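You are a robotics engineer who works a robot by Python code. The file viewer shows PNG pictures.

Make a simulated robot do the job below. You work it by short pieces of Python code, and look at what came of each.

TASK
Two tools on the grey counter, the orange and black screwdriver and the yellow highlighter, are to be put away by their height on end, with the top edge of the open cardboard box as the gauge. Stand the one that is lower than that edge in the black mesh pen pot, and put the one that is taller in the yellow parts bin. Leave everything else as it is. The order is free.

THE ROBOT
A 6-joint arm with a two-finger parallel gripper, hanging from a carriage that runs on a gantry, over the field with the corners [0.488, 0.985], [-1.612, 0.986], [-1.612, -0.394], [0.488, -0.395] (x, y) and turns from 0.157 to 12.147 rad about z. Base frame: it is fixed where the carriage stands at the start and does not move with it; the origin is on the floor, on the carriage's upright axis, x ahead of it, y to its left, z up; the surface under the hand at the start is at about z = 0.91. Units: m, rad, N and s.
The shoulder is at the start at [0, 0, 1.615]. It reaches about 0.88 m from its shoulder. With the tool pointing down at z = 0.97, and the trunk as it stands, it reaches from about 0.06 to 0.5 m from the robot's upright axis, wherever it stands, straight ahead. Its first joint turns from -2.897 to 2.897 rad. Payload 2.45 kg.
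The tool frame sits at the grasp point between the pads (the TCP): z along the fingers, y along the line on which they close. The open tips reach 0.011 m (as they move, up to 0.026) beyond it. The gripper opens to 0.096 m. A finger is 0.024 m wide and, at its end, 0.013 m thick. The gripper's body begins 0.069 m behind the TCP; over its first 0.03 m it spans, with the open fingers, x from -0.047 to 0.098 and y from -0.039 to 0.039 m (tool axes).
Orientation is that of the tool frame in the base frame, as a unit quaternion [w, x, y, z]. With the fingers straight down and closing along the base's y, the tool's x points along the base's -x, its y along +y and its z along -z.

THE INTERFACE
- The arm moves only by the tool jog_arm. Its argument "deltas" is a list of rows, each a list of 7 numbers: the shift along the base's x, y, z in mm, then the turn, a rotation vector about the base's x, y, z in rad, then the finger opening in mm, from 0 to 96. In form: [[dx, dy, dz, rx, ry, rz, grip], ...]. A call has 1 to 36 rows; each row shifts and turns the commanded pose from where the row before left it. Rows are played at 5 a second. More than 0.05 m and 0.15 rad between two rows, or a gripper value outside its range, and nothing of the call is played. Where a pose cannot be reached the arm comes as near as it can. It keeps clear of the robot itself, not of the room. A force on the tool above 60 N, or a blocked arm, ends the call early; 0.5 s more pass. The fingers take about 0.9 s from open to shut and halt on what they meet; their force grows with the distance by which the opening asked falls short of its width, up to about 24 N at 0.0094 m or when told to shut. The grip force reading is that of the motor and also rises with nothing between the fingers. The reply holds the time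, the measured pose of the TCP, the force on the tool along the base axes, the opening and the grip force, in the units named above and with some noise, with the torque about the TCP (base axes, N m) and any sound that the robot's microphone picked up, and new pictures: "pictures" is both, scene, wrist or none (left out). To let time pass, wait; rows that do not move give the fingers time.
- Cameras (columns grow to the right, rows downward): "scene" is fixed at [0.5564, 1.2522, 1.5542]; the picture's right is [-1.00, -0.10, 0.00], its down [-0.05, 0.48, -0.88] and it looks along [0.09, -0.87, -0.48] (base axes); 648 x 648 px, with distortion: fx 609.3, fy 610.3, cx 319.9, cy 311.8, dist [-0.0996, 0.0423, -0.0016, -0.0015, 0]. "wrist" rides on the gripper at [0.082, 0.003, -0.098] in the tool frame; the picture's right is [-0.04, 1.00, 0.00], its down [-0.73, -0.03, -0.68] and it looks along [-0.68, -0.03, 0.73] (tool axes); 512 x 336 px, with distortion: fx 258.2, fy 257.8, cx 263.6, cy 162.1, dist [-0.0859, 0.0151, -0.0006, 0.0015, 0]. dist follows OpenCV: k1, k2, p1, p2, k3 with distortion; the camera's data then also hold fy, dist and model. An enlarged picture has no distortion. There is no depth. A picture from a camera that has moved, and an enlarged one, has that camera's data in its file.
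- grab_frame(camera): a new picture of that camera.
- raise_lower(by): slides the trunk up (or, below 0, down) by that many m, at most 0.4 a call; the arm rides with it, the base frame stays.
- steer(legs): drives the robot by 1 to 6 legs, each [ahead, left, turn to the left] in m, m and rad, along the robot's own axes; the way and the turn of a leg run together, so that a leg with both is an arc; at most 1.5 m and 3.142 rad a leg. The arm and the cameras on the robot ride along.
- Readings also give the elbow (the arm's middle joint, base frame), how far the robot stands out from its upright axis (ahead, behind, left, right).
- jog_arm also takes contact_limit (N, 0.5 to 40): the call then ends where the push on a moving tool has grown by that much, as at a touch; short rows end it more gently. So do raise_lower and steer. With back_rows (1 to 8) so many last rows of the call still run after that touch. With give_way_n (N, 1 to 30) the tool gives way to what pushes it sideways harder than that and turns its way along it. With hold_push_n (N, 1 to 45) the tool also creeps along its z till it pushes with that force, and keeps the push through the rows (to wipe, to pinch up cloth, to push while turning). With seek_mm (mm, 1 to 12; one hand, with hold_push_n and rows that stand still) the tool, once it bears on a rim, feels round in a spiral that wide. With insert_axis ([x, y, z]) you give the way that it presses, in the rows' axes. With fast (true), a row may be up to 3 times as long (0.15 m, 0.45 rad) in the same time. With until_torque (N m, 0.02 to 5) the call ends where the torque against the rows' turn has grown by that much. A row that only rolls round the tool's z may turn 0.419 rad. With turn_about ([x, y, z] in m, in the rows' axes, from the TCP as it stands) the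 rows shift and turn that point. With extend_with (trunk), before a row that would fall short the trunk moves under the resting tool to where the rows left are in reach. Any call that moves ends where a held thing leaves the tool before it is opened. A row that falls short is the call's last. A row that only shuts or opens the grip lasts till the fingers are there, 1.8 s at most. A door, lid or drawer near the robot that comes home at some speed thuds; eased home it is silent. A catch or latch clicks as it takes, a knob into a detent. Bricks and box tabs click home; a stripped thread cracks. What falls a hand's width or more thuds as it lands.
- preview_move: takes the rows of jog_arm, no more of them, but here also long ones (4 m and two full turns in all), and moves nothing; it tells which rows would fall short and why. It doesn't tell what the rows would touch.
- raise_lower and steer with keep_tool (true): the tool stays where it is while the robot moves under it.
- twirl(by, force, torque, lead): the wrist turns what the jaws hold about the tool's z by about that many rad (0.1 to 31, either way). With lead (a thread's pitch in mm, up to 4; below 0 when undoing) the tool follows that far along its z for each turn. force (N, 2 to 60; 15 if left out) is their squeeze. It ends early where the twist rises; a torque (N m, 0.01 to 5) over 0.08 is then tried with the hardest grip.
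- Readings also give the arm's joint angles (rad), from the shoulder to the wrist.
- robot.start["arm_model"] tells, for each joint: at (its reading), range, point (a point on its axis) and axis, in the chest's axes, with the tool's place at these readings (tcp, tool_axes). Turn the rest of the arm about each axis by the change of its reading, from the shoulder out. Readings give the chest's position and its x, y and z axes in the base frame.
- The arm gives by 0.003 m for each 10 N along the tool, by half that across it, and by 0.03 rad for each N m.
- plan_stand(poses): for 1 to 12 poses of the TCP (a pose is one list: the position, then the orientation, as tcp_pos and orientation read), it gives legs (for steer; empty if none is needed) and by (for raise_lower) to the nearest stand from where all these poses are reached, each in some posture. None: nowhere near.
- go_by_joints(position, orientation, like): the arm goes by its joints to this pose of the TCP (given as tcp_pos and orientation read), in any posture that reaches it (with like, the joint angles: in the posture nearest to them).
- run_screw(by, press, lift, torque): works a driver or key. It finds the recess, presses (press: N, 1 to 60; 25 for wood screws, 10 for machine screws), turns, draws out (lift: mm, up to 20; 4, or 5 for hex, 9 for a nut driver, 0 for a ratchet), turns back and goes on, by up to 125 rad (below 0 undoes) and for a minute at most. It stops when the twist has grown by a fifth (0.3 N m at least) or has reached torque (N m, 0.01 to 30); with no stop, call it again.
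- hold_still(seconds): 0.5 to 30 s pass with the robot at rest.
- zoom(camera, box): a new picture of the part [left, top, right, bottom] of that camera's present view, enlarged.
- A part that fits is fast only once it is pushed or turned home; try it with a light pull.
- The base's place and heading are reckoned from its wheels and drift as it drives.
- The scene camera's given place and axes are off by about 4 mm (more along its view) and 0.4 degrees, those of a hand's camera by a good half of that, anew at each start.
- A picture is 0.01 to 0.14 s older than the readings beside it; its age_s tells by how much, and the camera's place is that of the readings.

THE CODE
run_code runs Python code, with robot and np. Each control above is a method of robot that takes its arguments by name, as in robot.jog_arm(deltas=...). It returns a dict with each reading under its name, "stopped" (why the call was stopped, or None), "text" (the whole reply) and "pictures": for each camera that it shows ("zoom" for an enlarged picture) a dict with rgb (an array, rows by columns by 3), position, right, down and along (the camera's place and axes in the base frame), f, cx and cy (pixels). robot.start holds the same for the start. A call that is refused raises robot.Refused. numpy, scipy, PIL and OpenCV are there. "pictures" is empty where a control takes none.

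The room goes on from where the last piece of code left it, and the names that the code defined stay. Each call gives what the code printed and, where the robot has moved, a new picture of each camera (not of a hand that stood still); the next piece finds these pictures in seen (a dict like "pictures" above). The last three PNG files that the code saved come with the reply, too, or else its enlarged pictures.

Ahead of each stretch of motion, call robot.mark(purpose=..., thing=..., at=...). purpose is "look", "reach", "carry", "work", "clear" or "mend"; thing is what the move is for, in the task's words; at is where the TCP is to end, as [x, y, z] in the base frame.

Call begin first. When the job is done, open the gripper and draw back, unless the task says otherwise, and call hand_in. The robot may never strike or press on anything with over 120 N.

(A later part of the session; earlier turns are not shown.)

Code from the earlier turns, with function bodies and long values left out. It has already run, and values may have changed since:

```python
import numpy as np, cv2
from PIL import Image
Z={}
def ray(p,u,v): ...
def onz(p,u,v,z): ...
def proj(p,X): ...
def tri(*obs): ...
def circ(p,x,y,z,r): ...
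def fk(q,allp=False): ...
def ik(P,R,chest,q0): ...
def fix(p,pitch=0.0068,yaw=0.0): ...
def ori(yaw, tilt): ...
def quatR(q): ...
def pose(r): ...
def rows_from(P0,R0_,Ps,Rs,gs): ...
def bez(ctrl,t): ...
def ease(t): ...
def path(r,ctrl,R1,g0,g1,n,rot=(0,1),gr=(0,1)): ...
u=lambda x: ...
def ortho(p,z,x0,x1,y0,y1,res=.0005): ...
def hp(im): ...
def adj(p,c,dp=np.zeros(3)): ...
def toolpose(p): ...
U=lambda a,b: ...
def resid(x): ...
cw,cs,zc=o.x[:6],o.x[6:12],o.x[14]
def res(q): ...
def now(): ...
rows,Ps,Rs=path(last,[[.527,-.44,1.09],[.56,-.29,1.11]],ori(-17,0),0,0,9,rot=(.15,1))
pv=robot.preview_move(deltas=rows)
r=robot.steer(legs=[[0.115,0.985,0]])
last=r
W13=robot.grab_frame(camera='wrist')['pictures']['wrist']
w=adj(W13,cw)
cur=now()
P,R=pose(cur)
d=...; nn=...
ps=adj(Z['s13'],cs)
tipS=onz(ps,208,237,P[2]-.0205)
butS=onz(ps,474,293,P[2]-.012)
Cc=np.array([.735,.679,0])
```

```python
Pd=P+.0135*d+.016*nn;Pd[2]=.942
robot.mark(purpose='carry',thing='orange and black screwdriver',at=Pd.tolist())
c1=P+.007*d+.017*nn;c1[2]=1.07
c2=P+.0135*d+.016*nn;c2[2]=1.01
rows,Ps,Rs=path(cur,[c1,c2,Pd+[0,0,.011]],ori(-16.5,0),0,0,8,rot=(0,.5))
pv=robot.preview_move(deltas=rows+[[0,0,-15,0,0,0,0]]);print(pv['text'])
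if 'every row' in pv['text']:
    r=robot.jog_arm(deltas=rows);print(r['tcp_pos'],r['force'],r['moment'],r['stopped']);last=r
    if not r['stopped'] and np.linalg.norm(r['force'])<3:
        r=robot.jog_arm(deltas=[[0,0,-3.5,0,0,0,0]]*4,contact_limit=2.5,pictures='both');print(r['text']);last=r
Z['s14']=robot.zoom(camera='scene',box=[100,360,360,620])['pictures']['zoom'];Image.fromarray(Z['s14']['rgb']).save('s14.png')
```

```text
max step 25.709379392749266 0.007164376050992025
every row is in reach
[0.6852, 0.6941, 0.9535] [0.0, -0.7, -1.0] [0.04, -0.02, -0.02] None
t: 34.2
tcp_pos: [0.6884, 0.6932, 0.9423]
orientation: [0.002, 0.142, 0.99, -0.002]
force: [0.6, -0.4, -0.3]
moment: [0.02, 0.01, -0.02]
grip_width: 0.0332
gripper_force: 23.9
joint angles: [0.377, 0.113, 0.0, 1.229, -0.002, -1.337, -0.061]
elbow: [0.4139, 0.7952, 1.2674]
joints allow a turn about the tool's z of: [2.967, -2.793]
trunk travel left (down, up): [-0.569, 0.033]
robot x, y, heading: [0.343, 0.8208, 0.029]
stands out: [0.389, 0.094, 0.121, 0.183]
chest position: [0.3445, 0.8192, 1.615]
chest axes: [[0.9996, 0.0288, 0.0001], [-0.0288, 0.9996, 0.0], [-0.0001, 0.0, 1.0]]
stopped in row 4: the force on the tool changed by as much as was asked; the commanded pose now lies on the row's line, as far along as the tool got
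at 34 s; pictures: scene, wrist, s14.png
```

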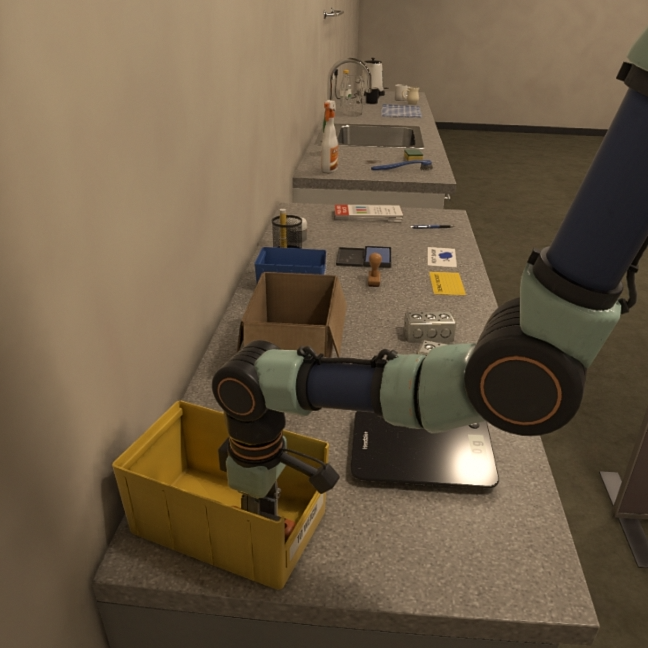

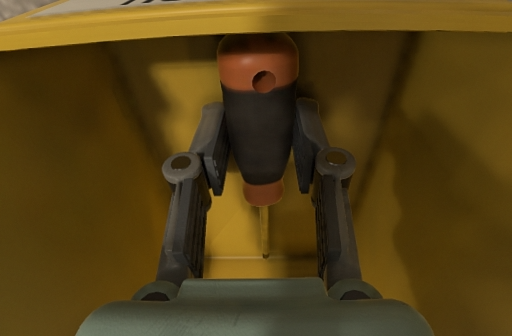

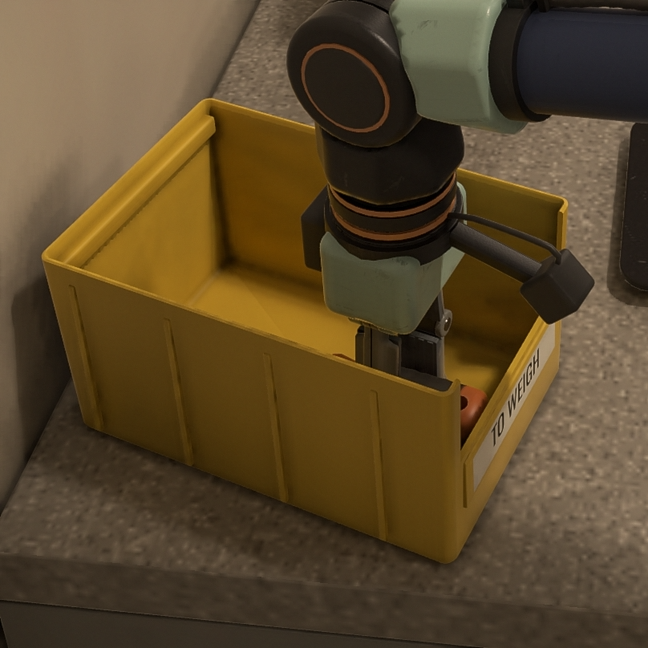

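```python
P,R=pose(last)
E=P-.02*d;E[2]=1.135
rows,Ps,Rs=path(last,[P+[0,0,.13],E],R,52,96,8,gr=(.6,1))
pv=robot.preview_move(deltas=rows);print(pv['text'])
robot.mark(purpose='clear',thing='orange and black screwdriver',at=E.tolist())
r=robot.jog_arm(deltas=[[0,0,0,0,0,0,52]]+rows,pictures='both');print(r['text']);last=r
for n,c,b in [('f1','scene',[240,170,480,410]),('f2','scene',[100,370,350,620])]:
    Image.fromarray(robot.zoom(camera=c,box=b)['pictures']['zoom']['rgb']).save(n+'.png')
Image.fromarray(robot.grab_frame(camera='wrist')['pictures']['wrist']['rgb']).resize((1024,672),Image.LANCZOS).save('f3.png')
```

```text
max step 31.84251047792265 0.0
every row is in reach
t: 36.7
tcp_pos: [0.6679, 0.7004, 1.1364]
orientation: [0.004, 0.142, 0.99, 0.0]
force: [-0.5, -0.1, -0.5]
moment: [0.02, 0.02, 0.01]
grip_width: 0.0954
gripper_force: 0.1
joint angles: [0.38, 0.042, 0.0, 1.958, 0.002, -1.995, -0.065]
elbow: [0.3914, 0.8003, 1.2645]
joints allow a turn about the tool's z of: [2.967, -2.793]
trunk travel left (down, up): [-0.569, 0.033]
robot x, y, heading: [0.343, 0.8208, 0.029]
stands out: [0.369, 0.094, 0.121, 0.195]
chest position: [0.3445, 0.8192, 1.615]
chest axes: [[0.9996, 0.0288, 0.0], [-0.0288, 0.9996, 0.0], [0.0, 0.0, 1.0]]
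at 37 s; pictures: scene, wrist, f1.png, f2.png, f3.png
```

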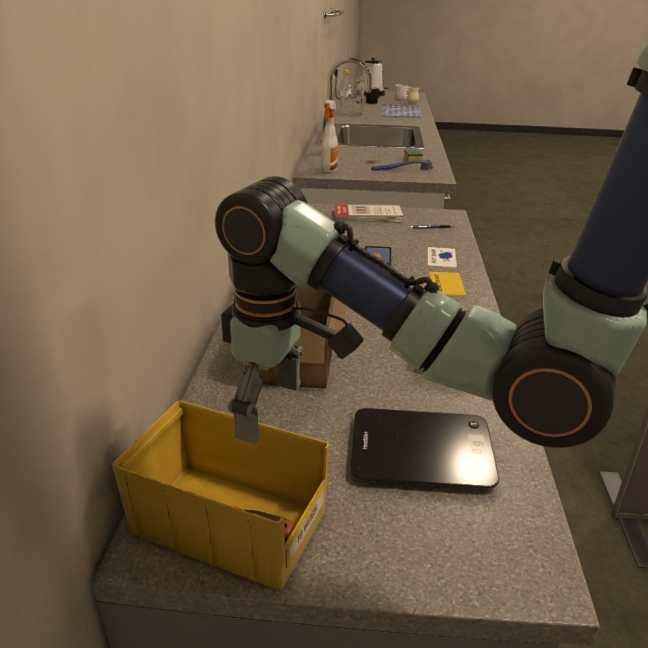

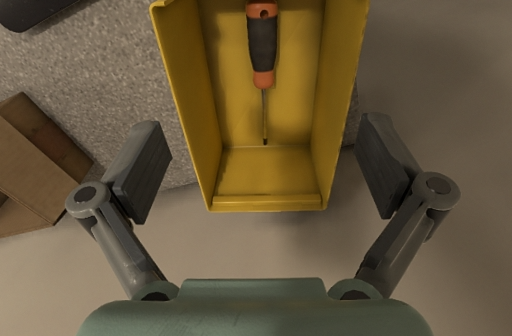

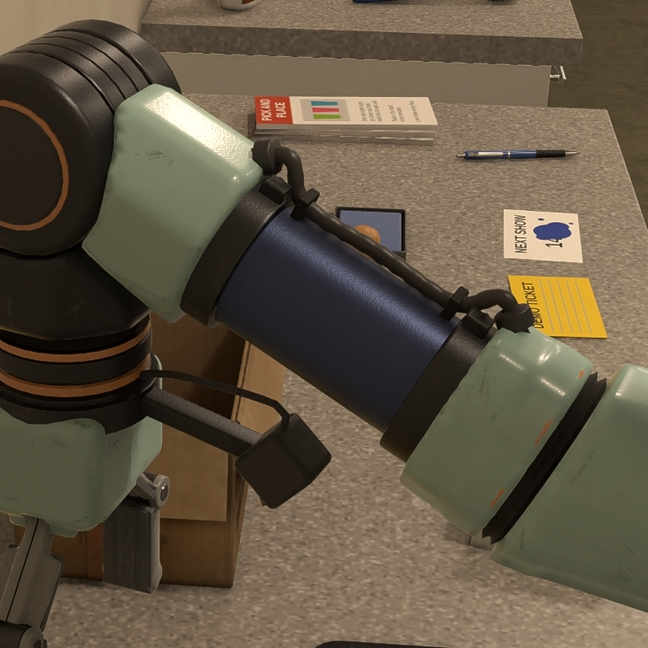

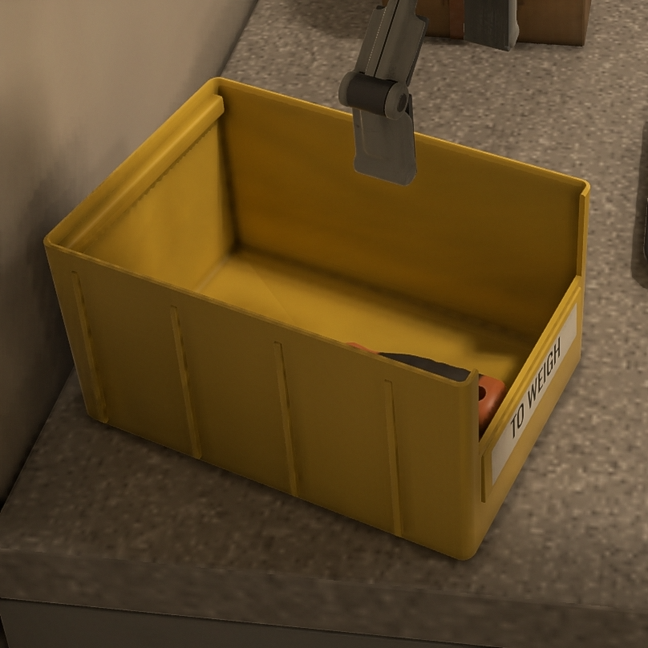

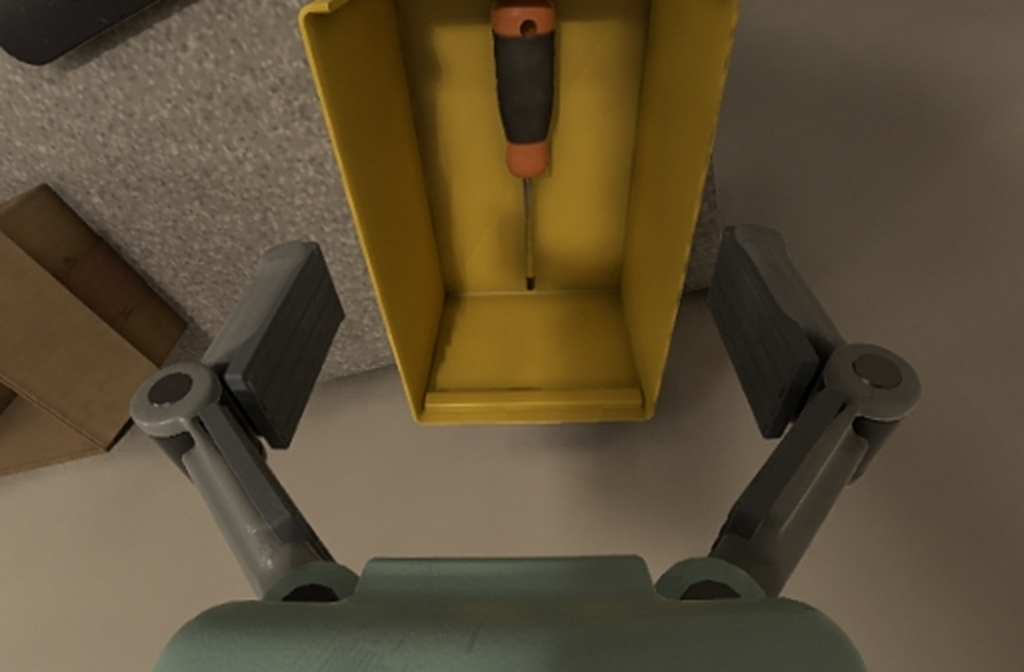

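Request:
hand_in()

```text
Handed in.
```

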